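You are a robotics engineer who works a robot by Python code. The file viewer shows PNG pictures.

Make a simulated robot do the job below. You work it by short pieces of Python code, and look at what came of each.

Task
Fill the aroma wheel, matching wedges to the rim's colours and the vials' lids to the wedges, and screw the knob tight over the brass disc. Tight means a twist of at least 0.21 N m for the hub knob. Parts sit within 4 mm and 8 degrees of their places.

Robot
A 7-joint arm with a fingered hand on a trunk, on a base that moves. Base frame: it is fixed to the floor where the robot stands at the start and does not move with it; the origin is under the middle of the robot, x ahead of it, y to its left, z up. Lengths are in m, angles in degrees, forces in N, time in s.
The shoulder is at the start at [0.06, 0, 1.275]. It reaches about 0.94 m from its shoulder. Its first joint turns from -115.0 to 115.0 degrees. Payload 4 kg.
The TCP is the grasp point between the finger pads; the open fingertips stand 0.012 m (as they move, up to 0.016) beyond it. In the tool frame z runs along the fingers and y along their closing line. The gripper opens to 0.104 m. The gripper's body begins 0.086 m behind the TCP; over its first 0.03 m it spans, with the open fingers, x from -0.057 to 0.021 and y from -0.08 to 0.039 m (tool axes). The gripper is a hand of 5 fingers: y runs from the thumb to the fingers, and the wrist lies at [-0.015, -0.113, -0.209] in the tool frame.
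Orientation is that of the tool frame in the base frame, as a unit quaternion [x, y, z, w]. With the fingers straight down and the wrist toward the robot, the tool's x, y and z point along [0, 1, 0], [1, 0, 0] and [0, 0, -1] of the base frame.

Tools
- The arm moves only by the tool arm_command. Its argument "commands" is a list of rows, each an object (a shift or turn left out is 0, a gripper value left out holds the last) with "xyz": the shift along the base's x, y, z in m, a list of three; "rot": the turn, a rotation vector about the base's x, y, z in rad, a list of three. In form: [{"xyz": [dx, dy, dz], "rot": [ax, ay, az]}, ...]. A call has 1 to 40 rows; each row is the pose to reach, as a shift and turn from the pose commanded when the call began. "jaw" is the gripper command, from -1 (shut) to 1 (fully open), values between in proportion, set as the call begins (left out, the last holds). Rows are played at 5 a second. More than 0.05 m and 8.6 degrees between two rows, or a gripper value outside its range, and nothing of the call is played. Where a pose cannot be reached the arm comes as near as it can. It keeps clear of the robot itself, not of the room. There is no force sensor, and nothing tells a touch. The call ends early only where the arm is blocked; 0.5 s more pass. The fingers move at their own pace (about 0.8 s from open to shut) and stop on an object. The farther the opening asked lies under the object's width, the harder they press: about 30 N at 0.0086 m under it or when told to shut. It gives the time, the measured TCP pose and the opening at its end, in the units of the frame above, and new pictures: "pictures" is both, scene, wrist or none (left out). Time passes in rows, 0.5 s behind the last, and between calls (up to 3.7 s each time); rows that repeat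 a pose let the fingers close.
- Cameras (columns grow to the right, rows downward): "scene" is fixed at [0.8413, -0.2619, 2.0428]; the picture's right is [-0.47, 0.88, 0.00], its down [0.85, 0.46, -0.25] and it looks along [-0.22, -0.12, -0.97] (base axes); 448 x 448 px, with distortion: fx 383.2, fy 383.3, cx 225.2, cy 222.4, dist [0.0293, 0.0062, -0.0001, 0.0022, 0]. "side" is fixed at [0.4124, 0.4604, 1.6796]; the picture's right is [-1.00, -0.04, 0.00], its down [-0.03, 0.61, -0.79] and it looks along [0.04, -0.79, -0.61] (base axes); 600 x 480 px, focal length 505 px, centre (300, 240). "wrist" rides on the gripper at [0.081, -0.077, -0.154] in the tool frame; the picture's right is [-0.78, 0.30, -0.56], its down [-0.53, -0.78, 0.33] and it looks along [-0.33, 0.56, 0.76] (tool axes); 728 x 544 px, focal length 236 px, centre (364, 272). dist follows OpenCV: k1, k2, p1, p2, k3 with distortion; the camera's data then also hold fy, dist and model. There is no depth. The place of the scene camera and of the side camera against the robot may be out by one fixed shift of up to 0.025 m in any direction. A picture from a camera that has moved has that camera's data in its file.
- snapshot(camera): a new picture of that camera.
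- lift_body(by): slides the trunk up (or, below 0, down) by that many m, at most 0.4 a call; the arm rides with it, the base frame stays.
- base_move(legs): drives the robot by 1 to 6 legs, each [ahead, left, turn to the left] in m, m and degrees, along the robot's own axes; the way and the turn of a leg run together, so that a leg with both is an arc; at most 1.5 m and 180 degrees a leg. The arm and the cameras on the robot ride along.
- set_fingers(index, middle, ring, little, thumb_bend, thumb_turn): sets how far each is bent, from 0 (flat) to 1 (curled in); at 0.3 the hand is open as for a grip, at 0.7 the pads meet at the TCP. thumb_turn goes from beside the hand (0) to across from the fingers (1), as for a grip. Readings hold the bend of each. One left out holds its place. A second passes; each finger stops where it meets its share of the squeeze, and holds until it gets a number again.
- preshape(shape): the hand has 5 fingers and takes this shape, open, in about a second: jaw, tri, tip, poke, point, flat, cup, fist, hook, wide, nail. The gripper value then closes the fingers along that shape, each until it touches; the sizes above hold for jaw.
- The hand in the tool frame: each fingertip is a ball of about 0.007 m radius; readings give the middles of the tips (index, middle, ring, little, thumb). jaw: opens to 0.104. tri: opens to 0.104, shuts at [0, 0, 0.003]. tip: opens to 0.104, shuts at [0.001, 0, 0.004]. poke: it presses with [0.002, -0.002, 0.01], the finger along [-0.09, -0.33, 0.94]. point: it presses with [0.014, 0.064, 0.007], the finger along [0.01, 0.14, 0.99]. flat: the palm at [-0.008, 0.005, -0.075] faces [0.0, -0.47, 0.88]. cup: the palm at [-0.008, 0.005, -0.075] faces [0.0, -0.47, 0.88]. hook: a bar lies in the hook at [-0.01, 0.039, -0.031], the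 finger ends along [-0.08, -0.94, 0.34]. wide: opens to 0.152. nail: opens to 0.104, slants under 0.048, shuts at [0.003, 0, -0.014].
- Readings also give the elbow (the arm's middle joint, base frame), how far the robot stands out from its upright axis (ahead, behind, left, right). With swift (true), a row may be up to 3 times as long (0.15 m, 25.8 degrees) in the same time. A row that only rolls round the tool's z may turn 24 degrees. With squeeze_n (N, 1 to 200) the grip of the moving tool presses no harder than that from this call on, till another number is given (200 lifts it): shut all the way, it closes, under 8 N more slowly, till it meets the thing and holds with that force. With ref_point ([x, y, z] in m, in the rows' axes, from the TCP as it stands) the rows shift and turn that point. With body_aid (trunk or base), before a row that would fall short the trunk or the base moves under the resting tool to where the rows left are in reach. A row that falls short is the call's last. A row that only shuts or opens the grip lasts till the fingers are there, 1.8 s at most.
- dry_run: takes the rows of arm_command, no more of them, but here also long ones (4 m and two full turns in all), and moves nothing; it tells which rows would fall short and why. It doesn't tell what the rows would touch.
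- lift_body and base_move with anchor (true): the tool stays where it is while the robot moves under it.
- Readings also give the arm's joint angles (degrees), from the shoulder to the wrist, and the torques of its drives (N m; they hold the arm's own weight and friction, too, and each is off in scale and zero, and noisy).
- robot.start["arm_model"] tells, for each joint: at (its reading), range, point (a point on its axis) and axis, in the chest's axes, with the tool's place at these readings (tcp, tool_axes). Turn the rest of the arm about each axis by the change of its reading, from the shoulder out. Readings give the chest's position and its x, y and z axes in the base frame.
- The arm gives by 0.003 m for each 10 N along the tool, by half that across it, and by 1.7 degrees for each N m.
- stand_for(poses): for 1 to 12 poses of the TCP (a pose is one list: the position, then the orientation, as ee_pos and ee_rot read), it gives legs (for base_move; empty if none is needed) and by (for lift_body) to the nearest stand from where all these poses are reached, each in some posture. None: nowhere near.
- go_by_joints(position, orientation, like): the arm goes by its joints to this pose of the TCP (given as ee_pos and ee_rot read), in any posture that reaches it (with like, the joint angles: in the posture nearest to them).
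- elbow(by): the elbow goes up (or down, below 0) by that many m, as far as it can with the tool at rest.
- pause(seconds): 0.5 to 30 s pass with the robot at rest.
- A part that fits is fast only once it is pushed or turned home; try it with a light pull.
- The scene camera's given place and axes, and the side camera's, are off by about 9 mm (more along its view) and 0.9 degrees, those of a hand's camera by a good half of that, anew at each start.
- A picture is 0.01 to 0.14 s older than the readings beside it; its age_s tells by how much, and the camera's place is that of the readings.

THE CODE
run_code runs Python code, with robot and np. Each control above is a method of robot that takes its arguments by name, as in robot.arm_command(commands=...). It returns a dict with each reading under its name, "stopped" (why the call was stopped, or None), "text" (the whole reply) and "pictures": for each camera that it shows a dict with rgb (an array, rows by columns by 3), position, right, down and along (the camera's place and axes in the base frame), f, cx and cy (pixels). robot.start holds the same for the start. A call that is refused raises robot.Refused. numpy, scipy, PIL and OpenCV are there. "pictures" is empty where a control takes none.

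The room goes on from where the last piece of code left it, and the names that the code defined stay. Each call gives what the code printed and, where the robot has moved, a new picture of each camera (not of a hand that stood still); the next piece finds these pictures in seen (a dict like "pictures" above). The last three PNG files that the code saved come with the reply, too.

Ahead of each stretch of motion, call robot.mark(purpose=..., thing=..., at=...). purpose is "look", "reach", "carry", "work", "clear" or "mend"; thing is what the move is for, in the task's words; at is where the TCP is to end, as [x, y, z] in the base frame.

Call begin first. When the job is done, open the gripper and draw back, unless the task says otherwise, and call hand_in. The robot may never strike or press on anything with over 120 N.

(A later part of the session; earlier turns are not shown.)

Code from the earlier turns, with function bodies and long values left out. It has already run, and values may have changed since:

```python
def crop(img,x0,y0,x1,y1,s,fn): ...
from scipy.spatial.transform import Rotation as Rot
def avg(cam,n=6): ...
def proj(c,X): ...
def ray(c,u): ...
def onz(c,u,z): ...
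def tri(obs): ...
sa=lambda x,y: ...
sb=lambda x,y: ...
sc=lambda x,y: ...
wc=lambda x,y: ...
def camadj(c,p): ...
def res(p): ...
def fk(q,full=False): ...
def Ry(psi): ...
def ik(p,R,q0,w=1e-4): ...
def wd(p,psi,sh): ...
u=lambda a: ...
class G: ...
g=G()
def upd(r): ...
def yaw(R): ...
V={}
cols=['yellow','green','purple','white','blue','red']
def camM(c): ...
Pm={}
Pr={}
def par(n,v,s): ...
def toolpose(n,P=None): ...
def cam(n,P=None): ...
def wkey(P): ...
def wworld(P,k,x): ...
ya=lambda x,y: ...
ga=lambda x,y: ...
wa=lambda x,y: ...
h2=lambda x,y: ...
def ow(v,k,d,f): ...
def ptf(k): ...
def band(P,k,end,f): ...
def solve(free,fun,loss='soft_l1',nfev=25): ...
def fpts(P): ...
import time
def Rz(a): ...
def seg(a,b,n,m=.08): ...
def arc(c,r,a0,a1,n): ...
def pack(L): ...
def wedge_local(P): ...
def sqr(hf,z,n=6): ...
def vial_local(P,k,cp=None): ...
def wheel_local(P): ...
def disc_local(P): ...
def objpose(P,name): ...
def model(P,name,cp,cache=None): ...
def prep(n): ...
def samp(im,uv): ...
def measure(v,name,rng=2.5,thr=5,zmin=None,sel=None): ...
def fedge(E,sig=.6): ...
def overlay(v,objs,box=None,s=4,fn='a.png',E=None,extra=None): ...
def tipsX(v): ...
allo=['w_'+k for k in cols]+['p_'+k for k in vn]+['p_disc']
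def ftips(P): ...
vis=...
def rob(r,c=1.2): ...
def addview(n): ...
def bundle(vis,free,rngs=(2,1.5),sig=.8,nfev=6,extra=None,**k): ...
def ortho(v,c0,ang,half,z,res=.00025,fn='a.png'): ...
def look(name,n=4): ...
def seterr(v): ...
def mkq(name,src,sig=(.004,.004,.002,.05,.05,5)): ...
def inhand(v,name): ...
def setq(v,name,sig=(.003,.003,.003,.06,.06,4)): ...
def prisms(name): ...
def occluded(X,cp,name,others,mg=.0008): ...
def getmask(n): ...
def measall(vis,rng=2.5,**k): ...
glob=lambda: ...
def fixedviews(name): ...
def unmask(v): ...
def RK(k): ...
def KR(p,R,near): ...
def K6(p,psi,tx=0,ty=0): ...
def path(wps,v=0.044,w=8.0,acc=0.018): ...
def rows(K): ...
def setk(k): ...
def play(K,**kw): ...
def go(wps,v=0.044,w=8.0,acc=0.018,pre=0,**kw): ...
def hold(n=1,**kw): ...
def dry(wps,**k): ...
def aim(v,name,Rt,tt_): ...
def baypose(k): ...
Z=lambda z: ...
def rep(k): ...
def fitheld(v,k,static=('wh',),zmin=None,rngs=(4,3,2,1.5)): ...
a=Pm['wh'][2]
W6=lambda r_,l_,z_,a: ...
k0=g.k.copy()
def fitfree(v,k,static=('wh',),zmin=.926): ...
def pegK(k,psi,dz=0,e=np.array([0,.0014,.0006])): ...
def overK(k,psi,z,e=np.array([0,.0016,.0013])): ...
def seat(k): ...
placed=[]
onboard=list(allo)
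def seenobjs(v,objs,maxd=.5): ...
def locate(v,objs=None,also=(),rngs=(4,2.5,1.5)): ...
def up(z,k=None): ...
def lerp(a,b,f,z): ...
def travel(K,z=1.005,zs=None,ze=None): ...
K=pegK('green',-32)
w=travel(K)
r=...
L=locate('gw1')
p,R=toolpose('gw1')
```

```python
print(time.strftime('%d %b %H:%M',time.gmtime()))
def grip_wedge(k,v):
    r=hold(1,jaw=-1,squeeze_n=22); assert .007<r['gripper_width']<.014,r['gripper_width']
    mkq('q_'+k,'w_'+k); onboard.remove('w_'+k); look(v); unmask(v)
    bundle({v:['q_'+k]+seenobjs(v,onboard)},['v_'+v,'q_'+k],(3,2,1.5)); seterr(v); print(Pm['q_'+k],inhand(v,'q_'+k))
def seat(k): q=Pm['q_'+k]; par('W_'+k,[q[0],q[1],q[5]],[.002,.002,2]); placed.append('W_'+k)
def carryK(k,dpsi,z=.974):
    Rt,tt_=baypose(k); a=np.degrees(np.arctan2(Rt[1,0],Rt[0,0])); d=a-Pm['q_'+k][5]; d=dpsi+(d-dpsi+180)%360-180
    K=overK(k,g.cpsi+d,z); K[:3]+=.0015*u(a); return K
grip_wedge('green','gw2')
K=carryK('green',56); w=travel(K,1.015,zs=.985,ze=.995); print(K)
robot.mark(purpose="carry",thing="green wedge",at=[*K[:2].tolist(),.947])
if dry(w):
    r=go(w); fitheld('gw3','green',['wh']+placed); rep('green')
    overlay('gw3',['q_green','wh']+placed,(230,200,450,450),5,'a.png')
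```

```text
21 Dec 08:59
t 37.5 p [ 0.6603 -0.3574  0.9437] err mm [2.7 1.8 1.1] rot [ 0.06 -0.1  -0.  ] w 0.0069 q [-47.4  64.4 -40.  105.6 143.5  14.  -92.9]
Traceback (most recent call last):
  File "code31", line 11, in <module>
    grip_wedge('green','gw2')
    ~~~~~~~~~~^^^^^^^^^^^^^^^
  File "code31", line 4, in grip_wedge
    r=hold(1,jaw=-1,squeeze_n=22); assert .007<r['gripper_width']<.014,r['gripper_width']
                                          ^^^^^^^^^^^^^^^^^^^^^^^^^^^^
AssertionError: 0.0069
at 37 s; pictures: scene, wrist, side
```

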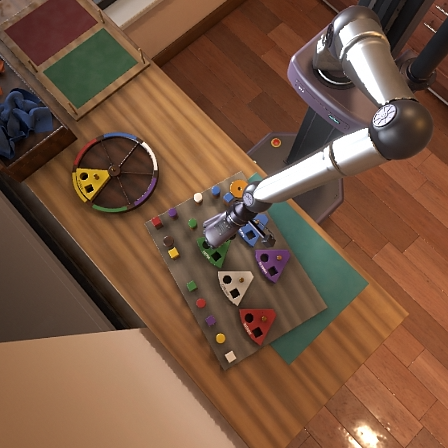

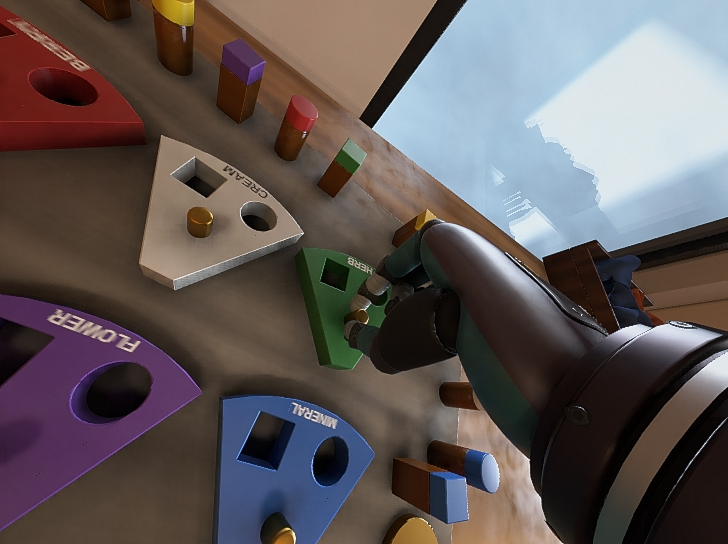

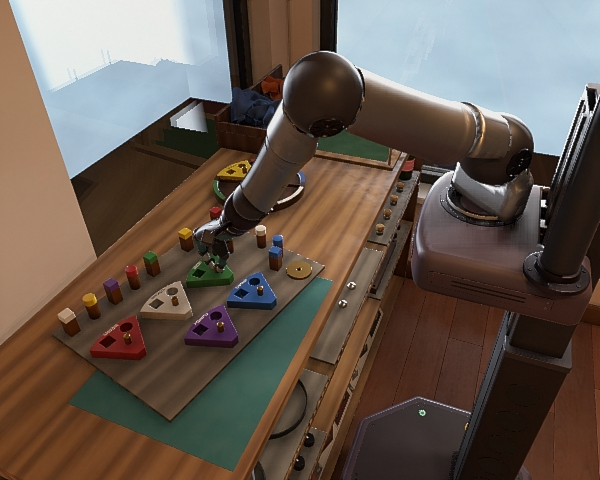

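```python
print(g.r['fingertips'],g.r['bend'])
mkq('q_green','w_green',sig=(.004,.004,.002,.05,.05,20)); onboard.remove('w_green'); look('gw2'); unmask('gw2'); Pm['q_green'][5]+=12
bundle({'gw2':['q_green']+seenobjs('gw2',onboard)},['v_gw2','q_green'],(6,4,3,2,1.5)); seterr('gw2'); print(Pm['q_green'],inhand('gw2','q_green'))
overlay('gw2',['q_green'],(280,230,420,390),8,'a.png',extra=tipsX('gw2'))
```

```text
[[0.0019, 0.0083, 0.0039], [-0.0095, -0.0023, -0.0542], [-0.025, -0.0074, -0.0626], [-0.0364, -0.0086, -0.0667], [-0.0019, -0.0119, 0.0025]] [0.69, 0.97, 0.99, 1.0, 0.65, 1.0]
n 979 med 0.245
tool [ 0.6578 -0.3574  0.9427] err mm [0.2 1.8 0.1] [-0.02 -0.11  0.  ]
[  0.6548  -0.3567   0.9117   0.0203   0.009  -22.2015] [-0.001  -0.0029  0.031 ]
at 37 s; pictures: a.png
```

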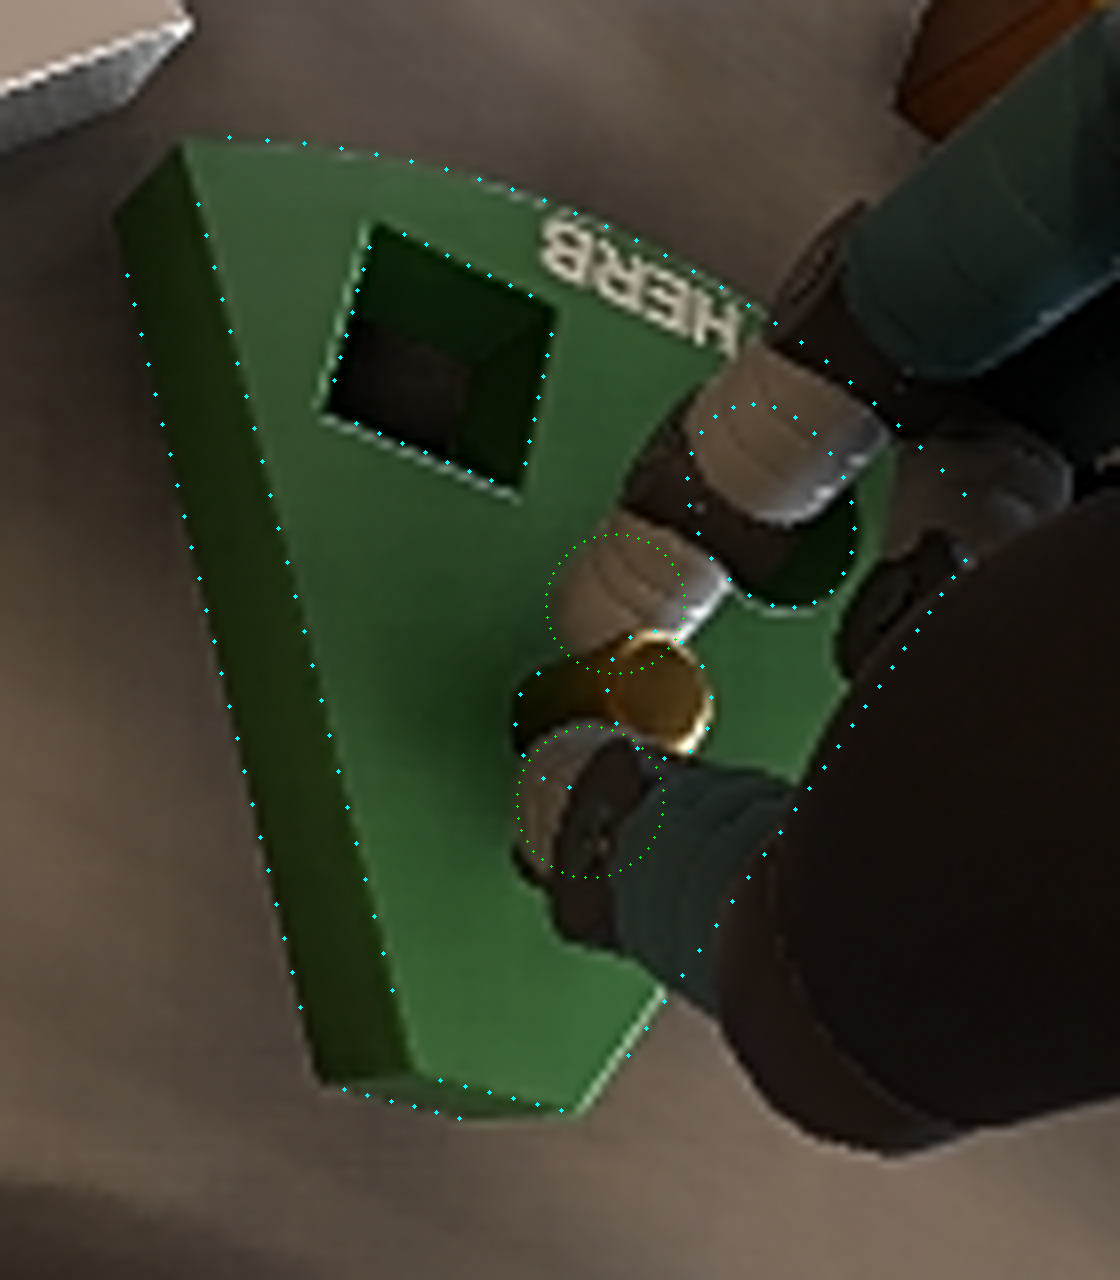

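```python
def carryK(k,dpsi,z=.974):
    Rt,tt_=baypose(k); a=np.degrees(np.arctan2(Rt[1,0],Rt[0,0])); d=a-Pm['q_'+k][5]; d=dpsi+(d-dpsi+180)%360-180
    K=overK(k,g.cpsi+d,z); K[:3]+=.002*u(a)-Ry(K[3])@np.r_[g.ht[:2],0]; return K
def seat(k): q=Pm['q_'+k]; par('W_'+k,[q[0],q[1],q[5]],[.002,.002,2]); placed.append('W_'+k)
K=carryK('green',50); K[3]+=2; w=travel(K,1.015,zs=.985,ze=.995); print(K)
robot.mark(purpose="carry",thing="green wedge",at=[*K[:2].tolist(),.947])
if dry(w):
    r=go(w,jaw=-1,squeeze_n=15); print(r['fingertips']); fitheld('gw3','green',['wh']+placed,rngs=(7,5,3,2,1.5)); rep('green')
    overlay('gw3',['q_green','wh']+placed,(230,200,450,450),5,'a.png')
```

```text
[ 0.6631 -0.723   0.9727 15.9963  0.      0.    ]
every row is in reach

t 41.3 p [ 0.6658 -0.7208  0.9728] err mm [2.7 2.2 0.1] rot [-0.27  0.21  0.01] w 0.0069 q [  17.6   77.6  -33.2   48.3   79.2   62.1 -100.3]
[[0.0008, 0.0089, 0.0038], [-0.0074, -0.0023, -0.0589], [-0.0253, -0.0048, -0.0653], [-0.038, -0.0058, -0.0702], [0.0, -0.012, 0.0017]]
n 673 med 0.27
tool [ 0.6661 -0.7199  0.9731] err mm [3.  3.2 0.4] [-0.01  0.14  0.07]
inhand [-0.5 -4.2 32. ] was [-1.  -2.9 31. ]
off (radial,lateral,z) mm [ 4.2  0.8 27. ] tilt [0.6 4.7] yaw -8.26
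at 41 s; pictures: scene, wrist, side, a.png
```

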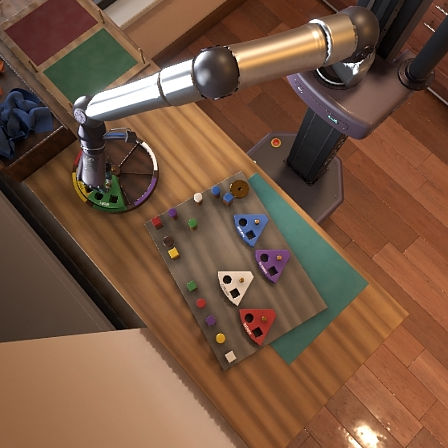

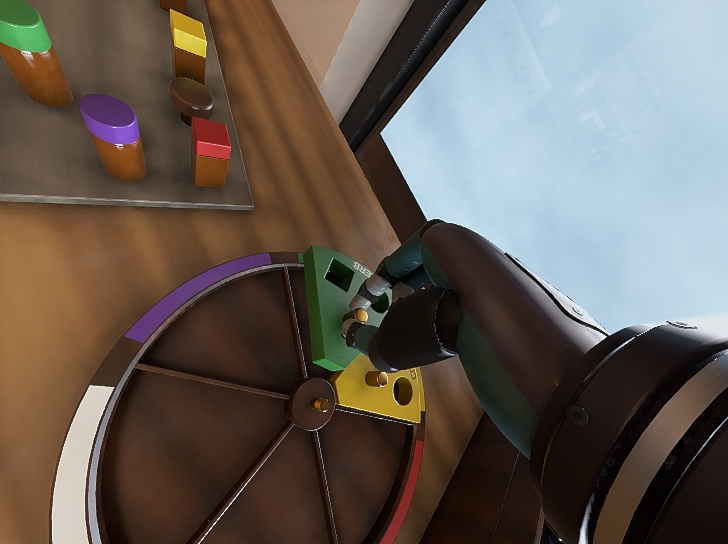

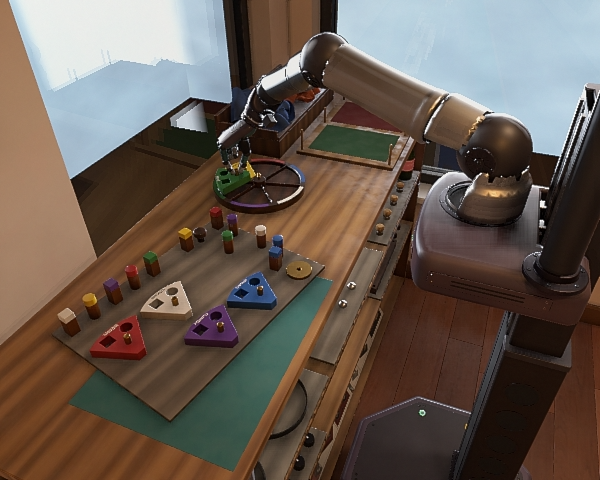

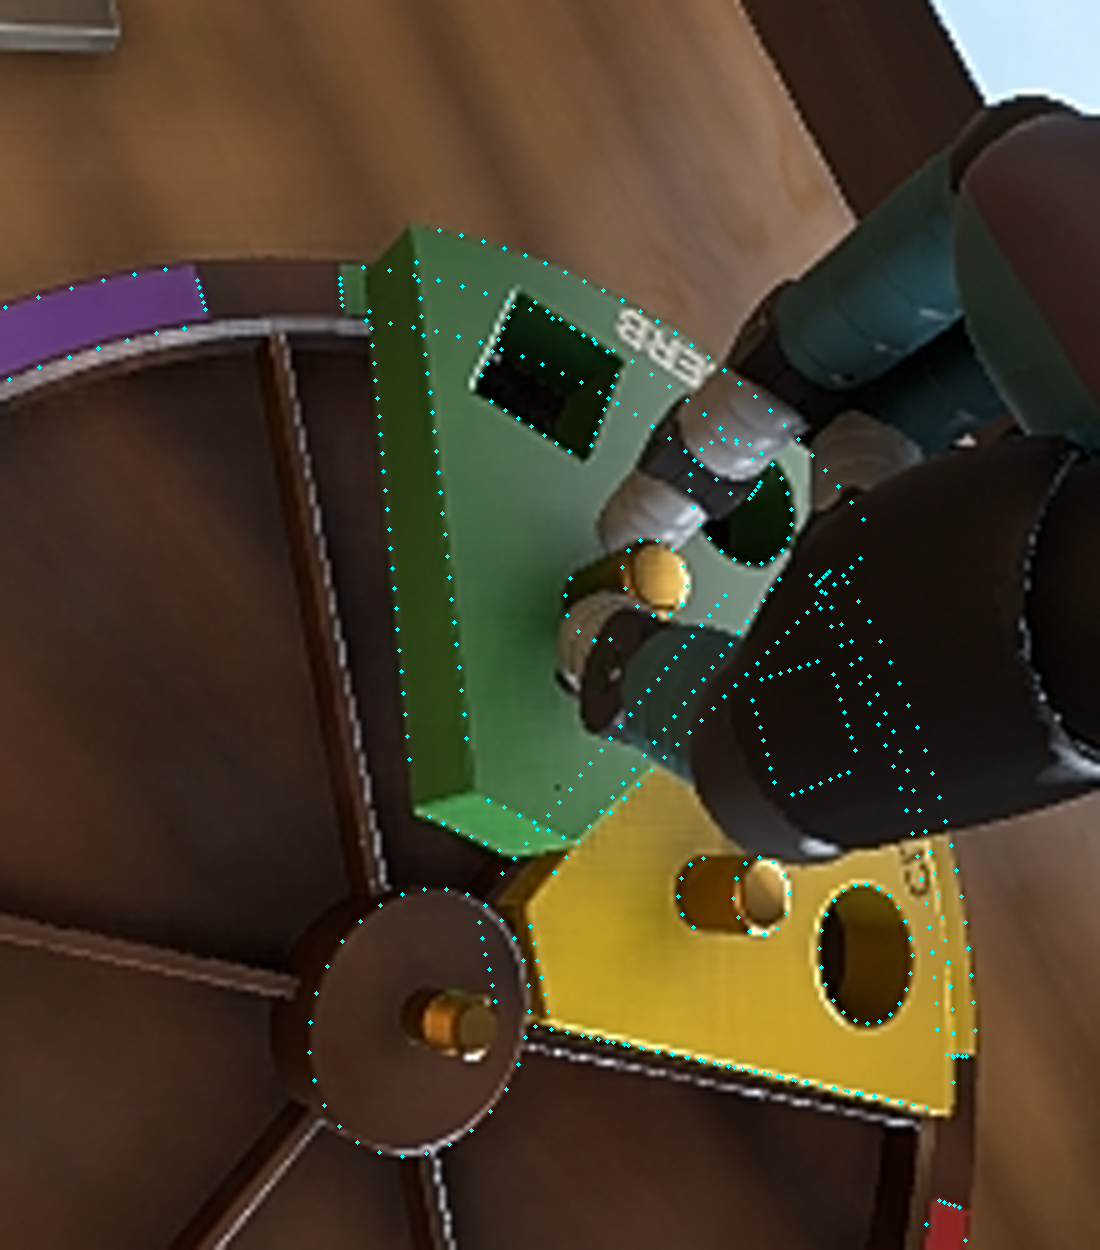

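```python
def deps(e):
    v,name=e['v'],e['name']; k=name.split('_')[1] if '_' in name else name
    cd=[V[v]['kind']] if V[v].get('kind') else ['he','hf','v_'+v]
    od=[name]+(['zb'] if name[0] in 'wp' and name!='wh' else ['zf'] if name[0] in 'WP' else [])
    od+=['wd'] if k in cols else ['wb','hub'] if k=='wh' else ['dd'] if k=='disc' else ['kd'] if k=='knob' else ['vh','vr'] if k[-1]=='R' else ['vh','vs']
    return cd,od
def gn(E,free,sig=1.0,c=.6,iters=3,extra=None):
    idx=dict(zip(free,np.cumsum([0]+[len(Pm[n]) for n in free]))); N=sum(len(Pm[n]) for n in free)
    mu=np.concatenate([Pr[n][0] for n in free]); sg=np.concatenate([Pr[n][1] for n in free]); h=1e-6
    def pert(n,j): P=dict(Pm); a=Pm[n].copy(); a[j]+=h; P[n]=a; return P
    for it in range(iters):
        x=np.concatenate([Pm[n] for n in free]); H=np.diag(1/sg**2); b=(x-mu)/sg**2; cc={}; allr=[]; chs={}
        for e in E:
            v=e['v']; cd,od=deps(e)
            if v not in cc: cc[v]=(cam(v),[(idx[n]+j,cam(v,pert(n,j))) for n in cd if n in idx for j in range(len(Pm[n]))])
            c0,cps=cc[v]; X=model(Pm,e['name'],c0['position'],chs.setdefault(None,{}))[0][e['I']]; f=lambda cm,X:np.sum((proj(cm,X)-e['q'])*e['n'],1); r0=f(c0,X)
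            J=[(i,(f(cm,X)-r0)/h) for i,cm in cps]+[(idx[n]+j,(f(c0,model(pert(n,j),e['name'],c0['position'],chs.setdefault((n,j),{}))[0][e['I']])-r0)/h) for n in od if n in idx for j in range(len(Pm[n]))]
            allr.append(r0)
            if not J: continue
            I=[j[0] for j in J]; A=np.stack([j[1] for j in J],1); w=1/(1+(r0/c)**2)/(sig*V[v].get('sig',1))**2
            H[np.ix_(I,I)]+=A.T@(A*w[:,None]); b[I]+=A.T@(w*r0)
        for fx,ns in ([(ftips,['he'])] if 'he' in idx else [])+(extra or []):
            r0=fx(Pm); I=[idx[n]+j for n in ns if n in idx for j in range(len(Pm[n]))]; A=np.stack([(fx(pert(n,j))-r0)/h for n in ns if n in idx for j in range(len(Pm[n]))],1); H[np.ix_(I,I)]+=A.T@A; b[I]+=A.T@r0
        Cv=np.linalg.inv(H*np.outer(sg,sg))*np.outer(sg,sg); x=x-Cv@b
        for n in free: Pm[n]=x[idx[n]:idx[n]+len(Pm[n])].copy()
    sd=np.sqrt(np.diag(Cv)); g.res=np.concatenate(allr); return {n:sd[idx[n]:idx[n]+len(Pm[n])] for n in free}
def bundle(vis,free,rngs=(2,1.5),sig=.8,iters=4,extra=None,**k):
    for rng in rngs:
        E=measall(vis,rng,**k); sd=gn(E,free,sig,max(.6,rng*.35),iters,extra)
    print('n',len(g.res),'med',np.median(np.abs(g.res)).round(3)); g.E=E; return sd
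_measure=measure
def measure(v,name,rng=2.5,thr=5,zmin=None,sel=None):
    if name[0] in 'WP': zmin=max(zmin or 0,Pm['wh'][3] if name[0]=='W' else Pm['hub'][1]+.001)
    return _measure(v,name,rng,thr,zmin,sel)
def freeze(v,name):
    """keep a held part of an old view as an occluder / measured object under its own name"""
    n=name+'_'+v; Pm[n]=Pm[name].copy(); Pr[n]=(Pm[name].copy(),np.array([.003,.003,.003,.1,.1,4])); return n
glob=lambda:[n for n in Pm if n in('he','S','D','zb','zf','wd','vh','wh','wb','vr','vs','hub','dd','kd') or (n[:2]=='v_' and n[2:] in vis) or (n[:2] in('w_','p_','W_','P_','q_') and any(n in l for l in vis.values()))]
vis.pop('yw3'); vis['gw3']=[freeze('gw3','q_green'),'wh','W_yellow','p_redsq','p_purR','p_grnR','p_yelsq']
t0=time.time(); sd=bundle(vis,glob(),(2.5,1.5,1.5),sig=1.0,iters=3); print(time.time()-t0)
for n in glob():
    if n[:2] not in('p_','w_'): print(n,Pm[n],sd[n])
for v in vis:
    if 'cp' in V[v]: print(v,((toolpose(v)[0]-V[v]['cp'])*1e3).round(1),((toolpose(v)[0]-V[v]['p'])*1e3).round(1))
```

```text
n 10554 med 0.172
12.586840152740479
he [-0.0043  0.0025  0.0023 -0.0029 -0.0073  0.0094] [0.0005 0.0004 0.0009 0.0008 0.0007 0.0008]
S [-0.002   0.0117 -0.0171  0.006  -0.0029 -0.0105] [0.0041 0.0023 0.0016 0.002  0.0037 0.0008]
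D [ 0.0098  0.0048 -0.0119  0.0045 -0.0126  0.0064] [0.0013 0.0009 0.0016 0.0009 0.0011 0.0008]
v_start [ 0.0002  0.0001  0.0002  0.0006 -0.0009  0.0002] [0.0004 0.0004 0.0005 0.001  0.0009 0.0008]
v_base [-0.0002 -0.      0.0001  0.0009  0.0005 -0.    ] [0.0004 0.0005 0.0005 0.0009 0.0009 0.0009]
v_wheel1 [-0.0001 -0.0008 -0.0005 -0.0014  0.001  -0.0015] [0.0003 0.0003 0.0003 0.0013 0.0013 0.001 ]
v_board1 [ 0.0003 -0.0004  0.0005 -0.0007  0.0002  0.0007] [0.0003 0.0003 0.0003 0.0013 0.0012 0.0008]
v_yw0 [-0.0005 -0.0001 -0.0005  0.0007 -0.0001 -0.0008] [0.0003 0.0003 0.0003 0.0012 0.001  0.0009]
zb [0.9105] [0.0009]
wd [0.1149 0.0023 0.0207 0.0193 0.0561 0.0061 0.0167 0.0901 0.0219 0.0125 0.0116] [0.     0.0001 0.0001 0.0001 0.0001 0.0001 0.0002 0.0001 0.     0.     0.    ]
vh [0.0528] [0.0001]
wh [  0.6081  -0.7469 -36.1996   0.9253] [0.0004 0.0005 0.0595 0.0009]
wb [ 0.1181  0.1292 24.0429] [0.0001 0.0002 0.0353]
vr [0.0117 0.0115 0.014 ] [0.0001 0.0001 0.0001]
vs [0.0107 0.0108 0.0135] [0.0001 0.     0.0001]
hub [0.018  0.9328 0.003  0.95  ] [0.0001 0.0009 0.003  0.02  ]
dd [0.0287 0.0072 0.0049] [0.0001 0.0002 0.0003]
zf [0.9146] [0.001]
v_yw1 [-0.0002 -0.0003  0.0006 -0.0004  0.     -0.    ] [0.0003 0.0003 0.0003 0.0011 0.0011 0.001 ]
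v_yw9 [ 0.0002 -0.0006 -0.0003  0.0002 -0.0012 -0.0004] [0.0003 0.0003 0.0003 0.0015 0.0013 0.0011]
W_yellow [  0.6527  -0.7792 -36.7461] [0.0004 0.0006 0.2412]
v_gw1 [ 0.0008  0.0009  0.0008  0.0011 -0.0007 -0.0001] [0.0002 0.0002 0.0002 0.0011 0.0009 0.0008]
v_gw3 [-0.0006  0.0012 -0.0008 -0.0019  0.0005  0.0009] [0.0004 0.0003 0.0002 0.001  0.0013 0.0009]
q_green_gw3 [ 0.6619 -0.7215  0.9416 -0.0207  0.0967 15.4762] [0.0006 0.0005 0.0011 0.0112 0.0101 0.4288]
yw1 [-0.7  1.3  0.1] [-1.8  0.2  0.3]
yw9 [0.3 2.1 1.2] [-0.8  0.2 -0.5]
gw1 [0.5 2.  0.1] [-2.4 -0.1 -0.9]
gw3 [3.1 2.7 0.2] [0.4 0.4 0.1]
at 41 s; pictures: none, as the robot has not moved
```

```python
def wK(v,k,r_,z_,tilt,l_=0):
    Rt,tt_=baypose(k); return aim(v,'q_'+k,Rt@Rot.from_euler('y',tilt,degrees=True).as_matrix(),tt_+Rt@np.array([r_,l_,z_])*1e-3)
Pm['q_green']=Pm['q_green_gw3'].copy(); inhand('gw3','q_green'); rep('green')
r=go([wK('gw3','green',2.2,24,-3),wK('gw3','green',2.2,15.5,-3)],acc=.010)
fitheld('gw4','green',['wh']+placed,rngs=(4,3,2,1.5)); rep('green')
overlay('gw4',['q_green','wh']+placed,(230,200,450,450),5,'a.png')
```

```text
off (radial,lateral,z) mm [ 3.4  1.6 27. ] tilt [1.2 5.5] yaw -8.32
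t 42.9 p [ 0.6594 -0.7241  0.9634] err mm [1.4 2.  1.9] rot [0.33 0.18 0.12] w 0.0069 q [  24.2   81.3  -27.6   43.2   81.7   69.  -111.3]
n 663 med 0.166
tool [ 0.6606 -0.7234  0.9624] err mm [2.6 2.8 0.8] [0.26 0.13 0.13]
inhand [-0.4 -3.7 32.6] was [ 0.2 -4.3 31.3]
off (radial,lateral,z) mm [ 2.7 -0.1 14.9] tilt [ 0.2 -4.8] yaw 0.83
at 43 s; pictures: scene, wrist, side, a.png
```

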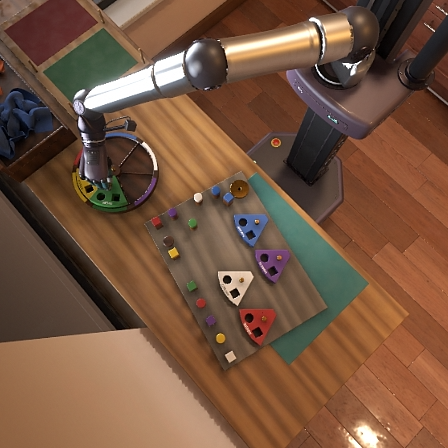

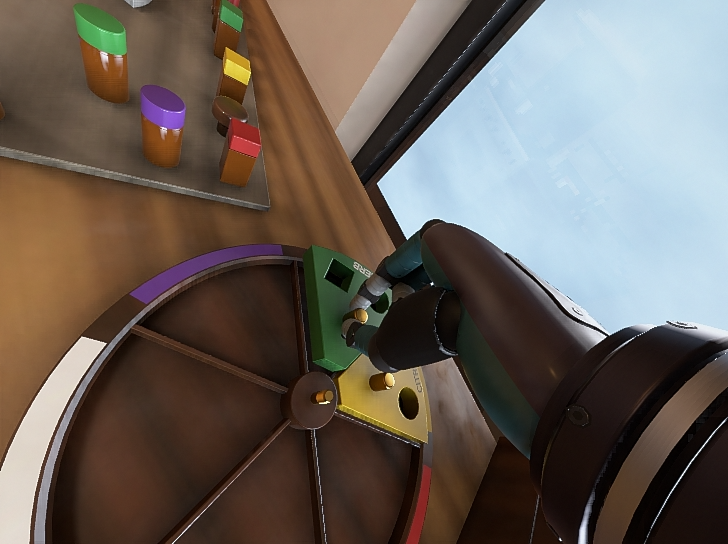

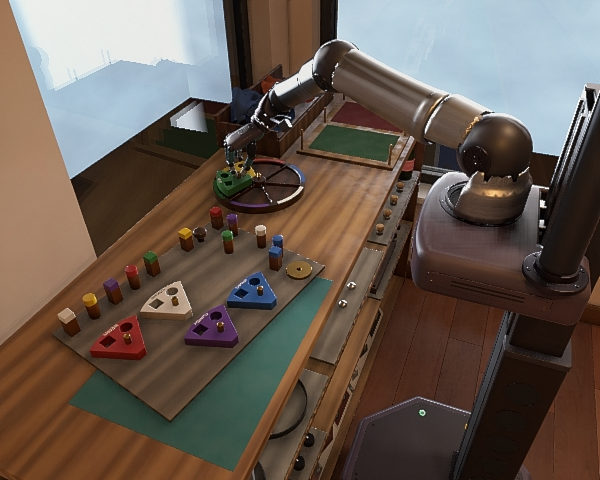

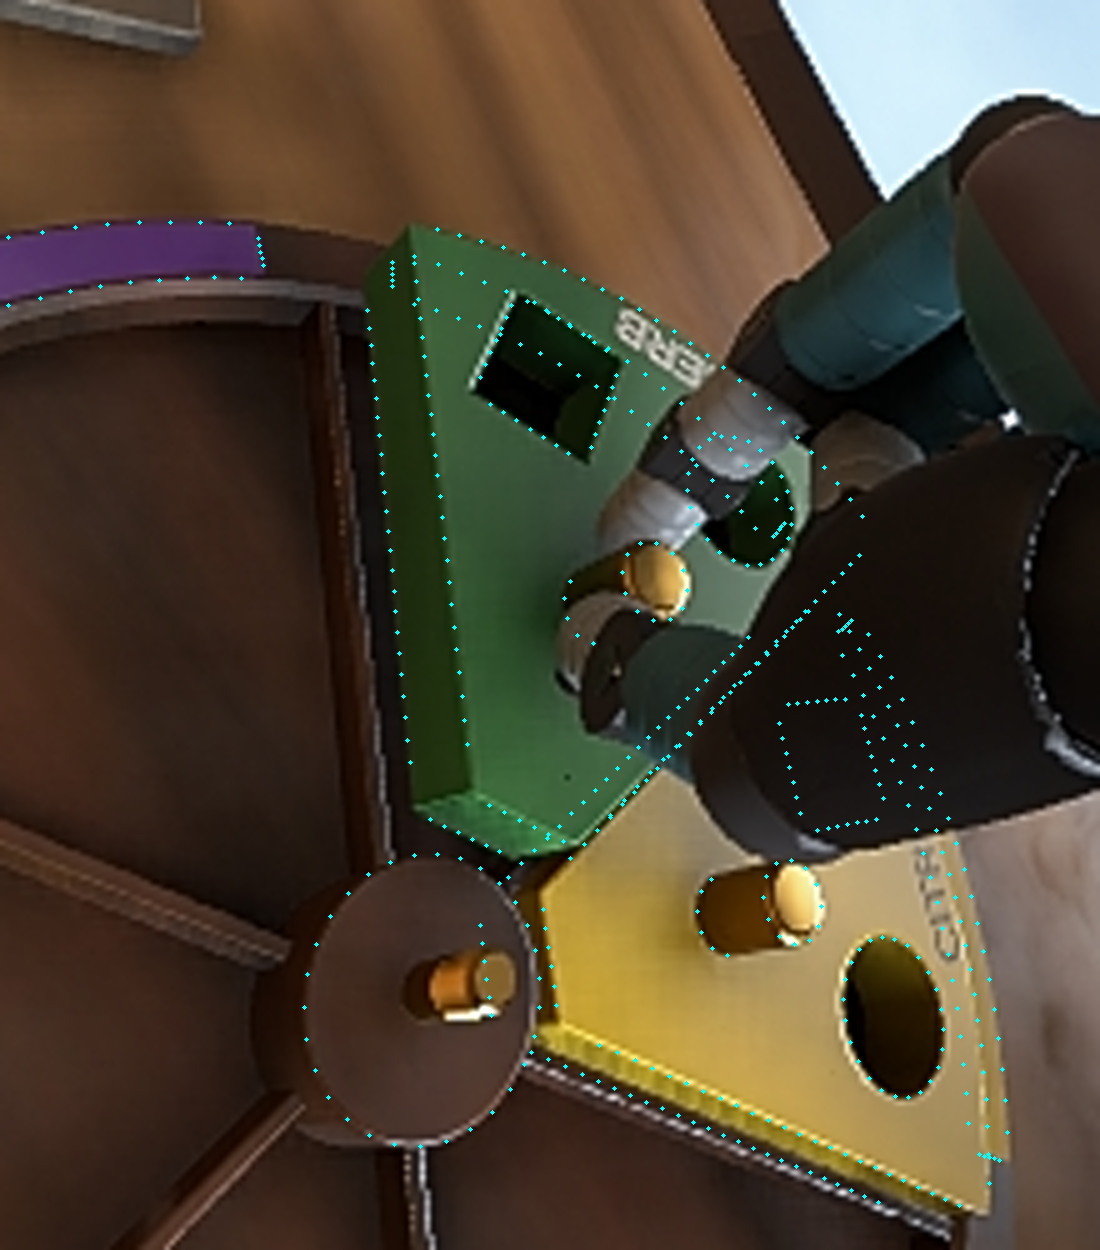

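```python
def toein(v,k):
    return go([wK(v,k,2.0,8.2,-4),wK(v,k,-.3,6.5,-3.5),wK(v,k,-.3,.8,-.3)],acc=.004,v=.008,w=2.5)
r=toein('gw4','green')
fitheld('gw5','green',['wh']+placed,zmin=.926); rep('green')
overlay('gw5',['q_green'],(230,200,450,450),5,'a.png')
```

```text
t 44.3 p [ 0.6593 -0.725   0.9465] err mm [ 1.7  1.1 -0.9] rot [-0.02  0.09  0.  ] w 0.0069 q [  22.3   82.1  -29.3   42.8   79.6   66.1 -108.7]
n 448 med 0.179
tool [ 0.6604 -0.7239  0.9472] err mm [ 2.8  2.2 -0.2] [-0.14  0.18 -0.09]
inhand [-0.6 -3.7 32.4] was [-0.4 -3.7 32.6]
off (radial,lateral,z) mm [-0.5 -1.1  0. ] tilt [-0.9  0.1] yaw -0.12
at 44 s; pictures: scene, wrist, side, a.png
```

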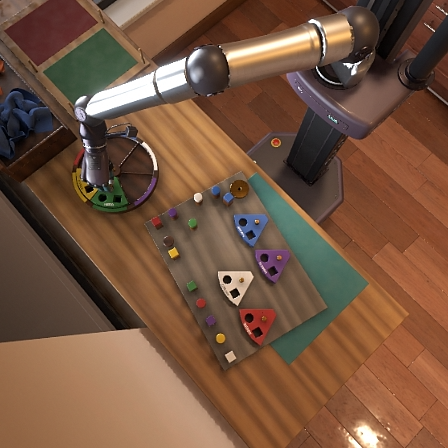

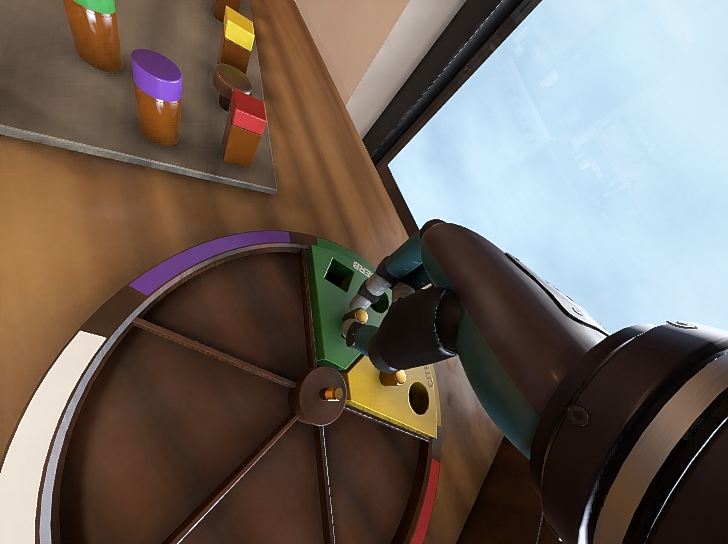

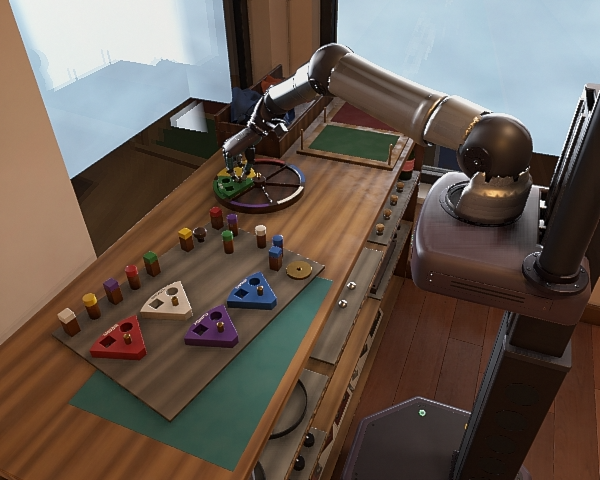

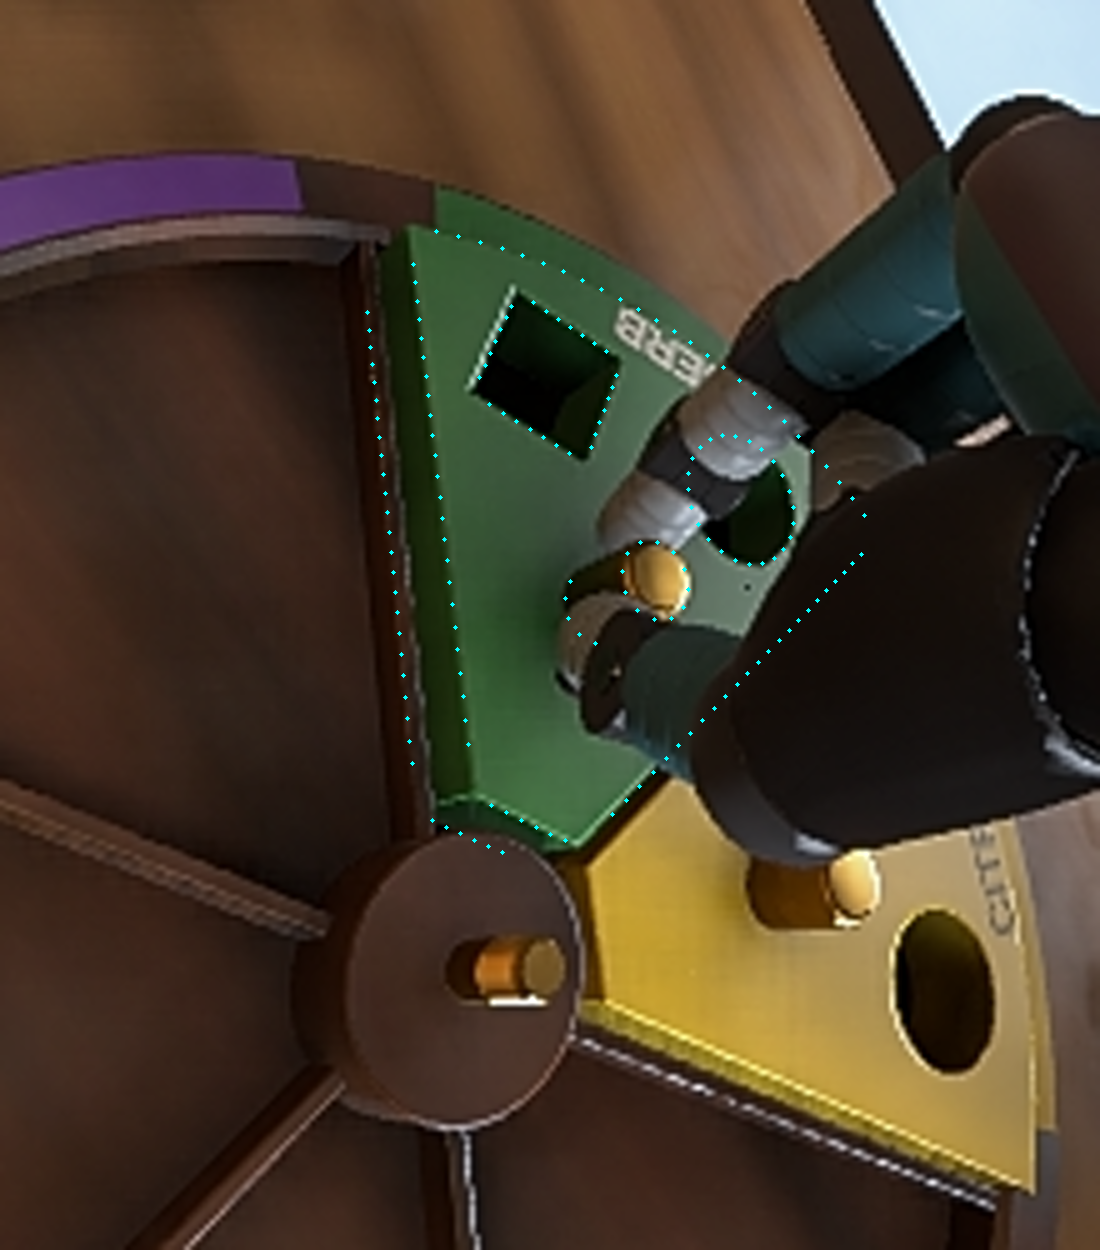

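```python
def release_wedge(k,v):
    robot.mark(purpose="clear",thing=k+" wedge",at=(g.cp+[0,0,.05]).tolist())
    hold(1,jaw=-0.45); fitfree(v,k,['wh']+placed); rep(k); seat(k); vis[v]=['wh']+placed+seenobjs(v,[o for o in onboard if o[0]=='p'],.35)
def pegK(k,psi,dz=0,e=np.array([0.0003,.0017,.0001])): return K6(np.r_[Pm['w_'+k][:2],Pm['zb']+Pm['wd'][3]+.0130+dz]-e-Ry(psi)@[.0006,-.001,0],psi)
def to_peg(k,psi,v):
    K=pegK(k,psi); robot.mark(purpose="reach",thing=k+" wedge",at=K[:3].tolist()); w=travel(K)
    if not dry(w): raise RuntimeError('dry')
    go(w); L=locate(v); p,R=toolpose(v); g.off=R.T@(np.r_[Pm['w_'+k][:2],Pm['zb']+Pm['wd'][3]+.013]-p)*1e3; print('peg in tool',g.off)
    overlay(v,L,(200,180,480,460),4,'a.png',extra=tipsX(v))
release_wedge('green','gw6')
to_peg('blue',-25,'bw1')
```

```text
t 45.8 p [ 0.6594 -0.725   0.9469] err mm [ 1.8  1.1 -0.5] rot [-0.02  0.09 -0.16] w 0.0305 q [  22.3   82.1  -29.3   42.8   79.6   66.1 -108.6]
n 460 med 0.185
tool [ 0.6605 -0.724   0.9475] err mm [3.  2.1 0.1] [-0.14  0.16 -0.09]
off (radial,lateral,z) mm [-0.9 -0.9 -0.4] tilt [-0.3  0.6] yaw -0.42
every row is in reach

t 50.0 p [ 0.5533 -0.2901  0.9423] err mm [ 0.2  3.8 -0.4] rot [0.13 0.22 0.25] w 0.0305 q [ -65.2   64.   -43.6  125.5  161.    26.4 -104.6]
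n 1010 med 0.166
tool [ 0.5523 -0.2914  0.9422] err mm [-0.8  2.5 -0.5] [0.08 0.34 0.16]
dv [-0.6814  0.522   1.1565]
peg in tool [ 0.302   0.3506 -0.6387]
at 50 s; pictures: scene, wrist, side, a.png
```

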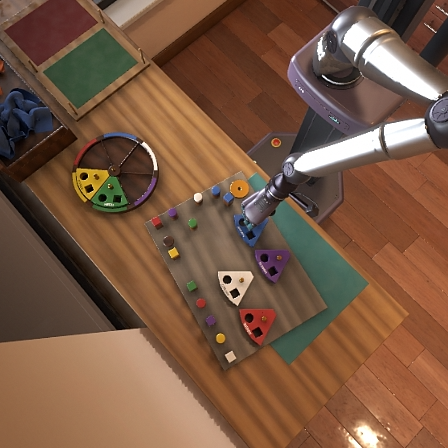

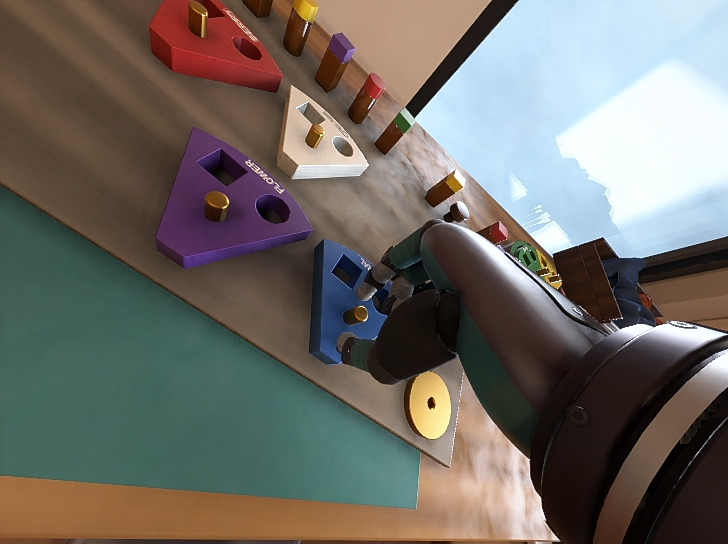

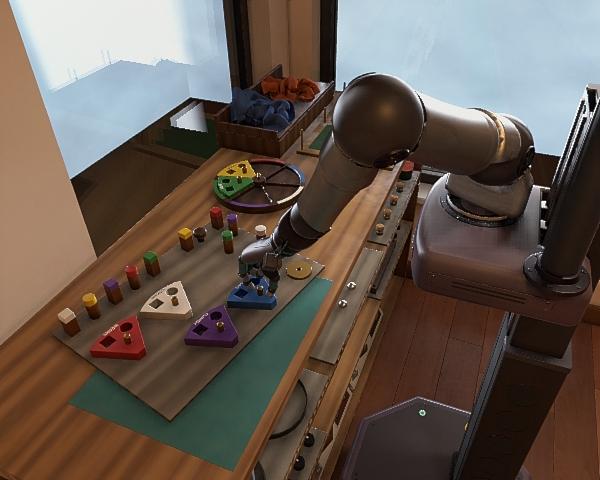

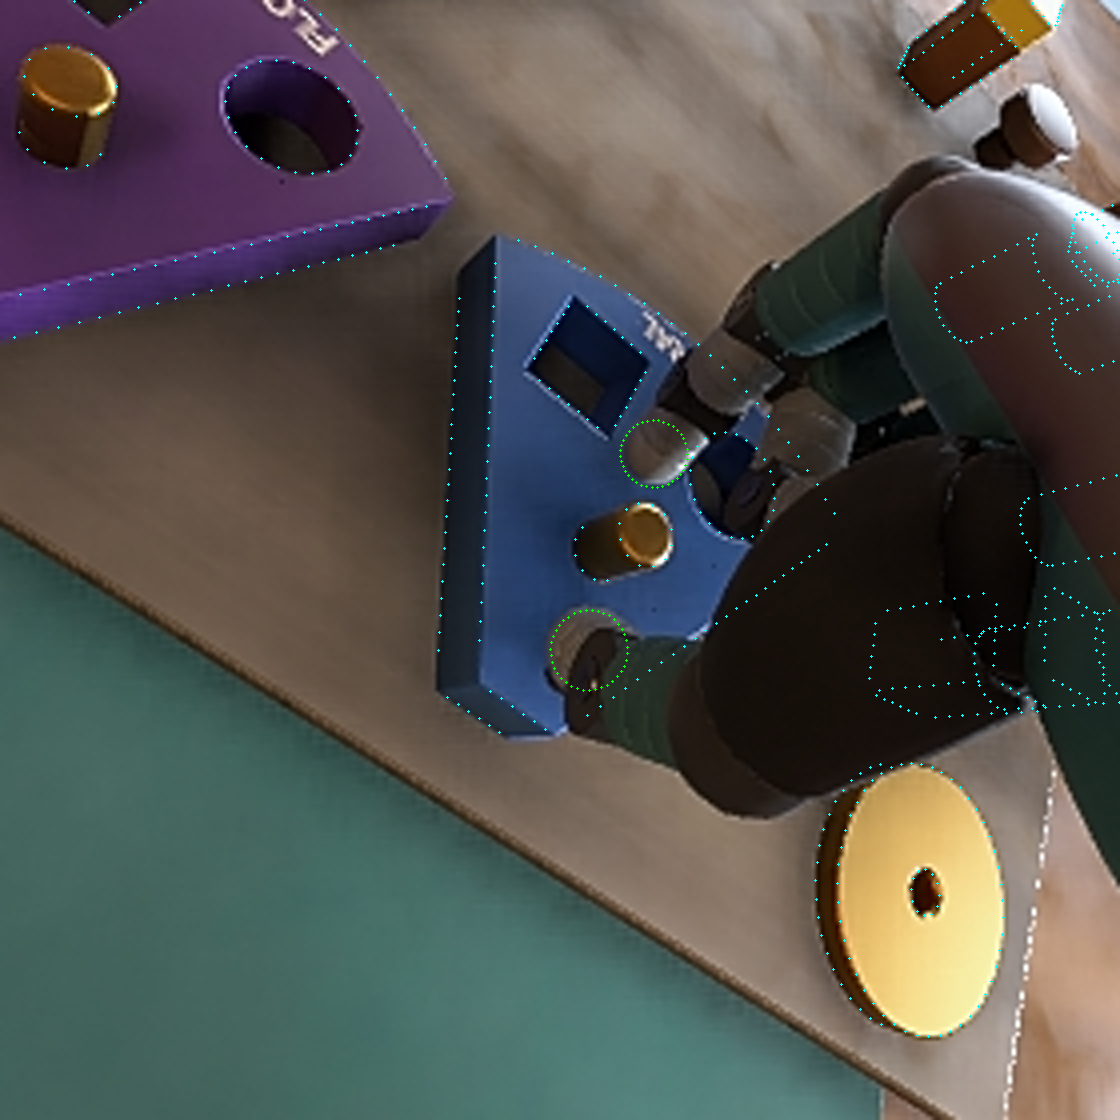

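```python
def grip_wedge(k,v):
    r=hold(1,jaw=-1,squeeze_n=15); assert .005<r['gripper_width']<.014,r['gripper_width']
    mkq('q_'+k,'w_'+k,sig=(.004,.004,.001,.03,.03,10)); onboard.remove('w_'+k); look(v); unmask(v)
    bundle({v:['q_'+k]+seenobjs(v,onboard)},['v_'+v,'q_'+k],(4,3,2,1.5)); seterr(v); print(Pm['q_'+k],inhand(v,'q_'+k),r['fingertips'][0],r['fingertips'][4])
def carry_plan(k,v,dpsi,sag=4.0):
    K=wK(v,k,2.2+sag*.5,25,-3.5-sag); K[3]=g.cpsi+dpsi+(K[3]-g.cpsi-dpsi+180)%360-180
    K[:3]+=g.err-np.array([.001,.002,.0007]); a=g.k; d=np.linalg.norm((K-a)[:2]); f=min(.3,.04/d)
    return [up(a[2]+.04),lerp(a,K,f*.7,1.015),lerp(a,K,1-f,1.015),up(K[2]+.022,K),K]
def carry_wedge(k,w,v):
    robot.mark(purpose="carry",thing=k+" wedge",at=[*w[-1][:2].tolist(),.947])
    go(w); fitheld(v,k,['wh']+placed,rngs=(6,4,3,2,1.5)); rep(k); overlay(v,['q_'+k,'wh']+placed,(230,200,450,450),5,'a.png')
grip_wedge('blue','bw2'); w=carry_plan('blue','bw2',-124); print(w[-1],len(path(w)))
if dry(w): carry_wedge('blue',w,'bw3')
```

```text
t 51.9 p [ 0.5529 -0.2904  0.942 ] err mm [-0.2  3.5 -0.7] rot [0.13 0.22 0.25] w 0.0065 q [ -65.2   64.1  -43.6  125.6  161.1   26.6 -104.6]
n 1002 med 0.161
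tool [ 0.5519 -0.2916  0.9419] err mm [-1.2  2.3 -0.8] [0.06 0.32 0.15]
[  0.5489  -0.2892   0.911    0.0178   0.0022 -30.6905] [ 0.001  -0.0036  0.0309] [0.001, 0.0071, 0.0043] [0.0, -0.0145, 0.0033]
[   0.5524   -0.7729    0.97   -150.5624   -2.5342    7.7668] 20
every row is in reach

t 57.2 p [ 0.5524 -0.7703  0.9706] err mm [0.  2.6 0.6] rot [ 0.   -0.04 -0.02] w 0.0064 q [ 18.7  82.9  -1.8  33.  141.6 -86.9 -57.8]
n 674 med 0.31
tool [ 0.551  -0.7693  0.9701] err mm [-1.3  3.7  0.1] [ 0.01 -0.08 -0.01]
inhand [ 2.8 -5.5 30.5] was [ 1.  -3.6 30.9]
off (radial,lateral,z) mm [ 3.7 -0.8 24.5] tilt [ 1.2 -3.5] yaw -1.23
at 57 s; pictures: scene, wrist, side, a.png
```

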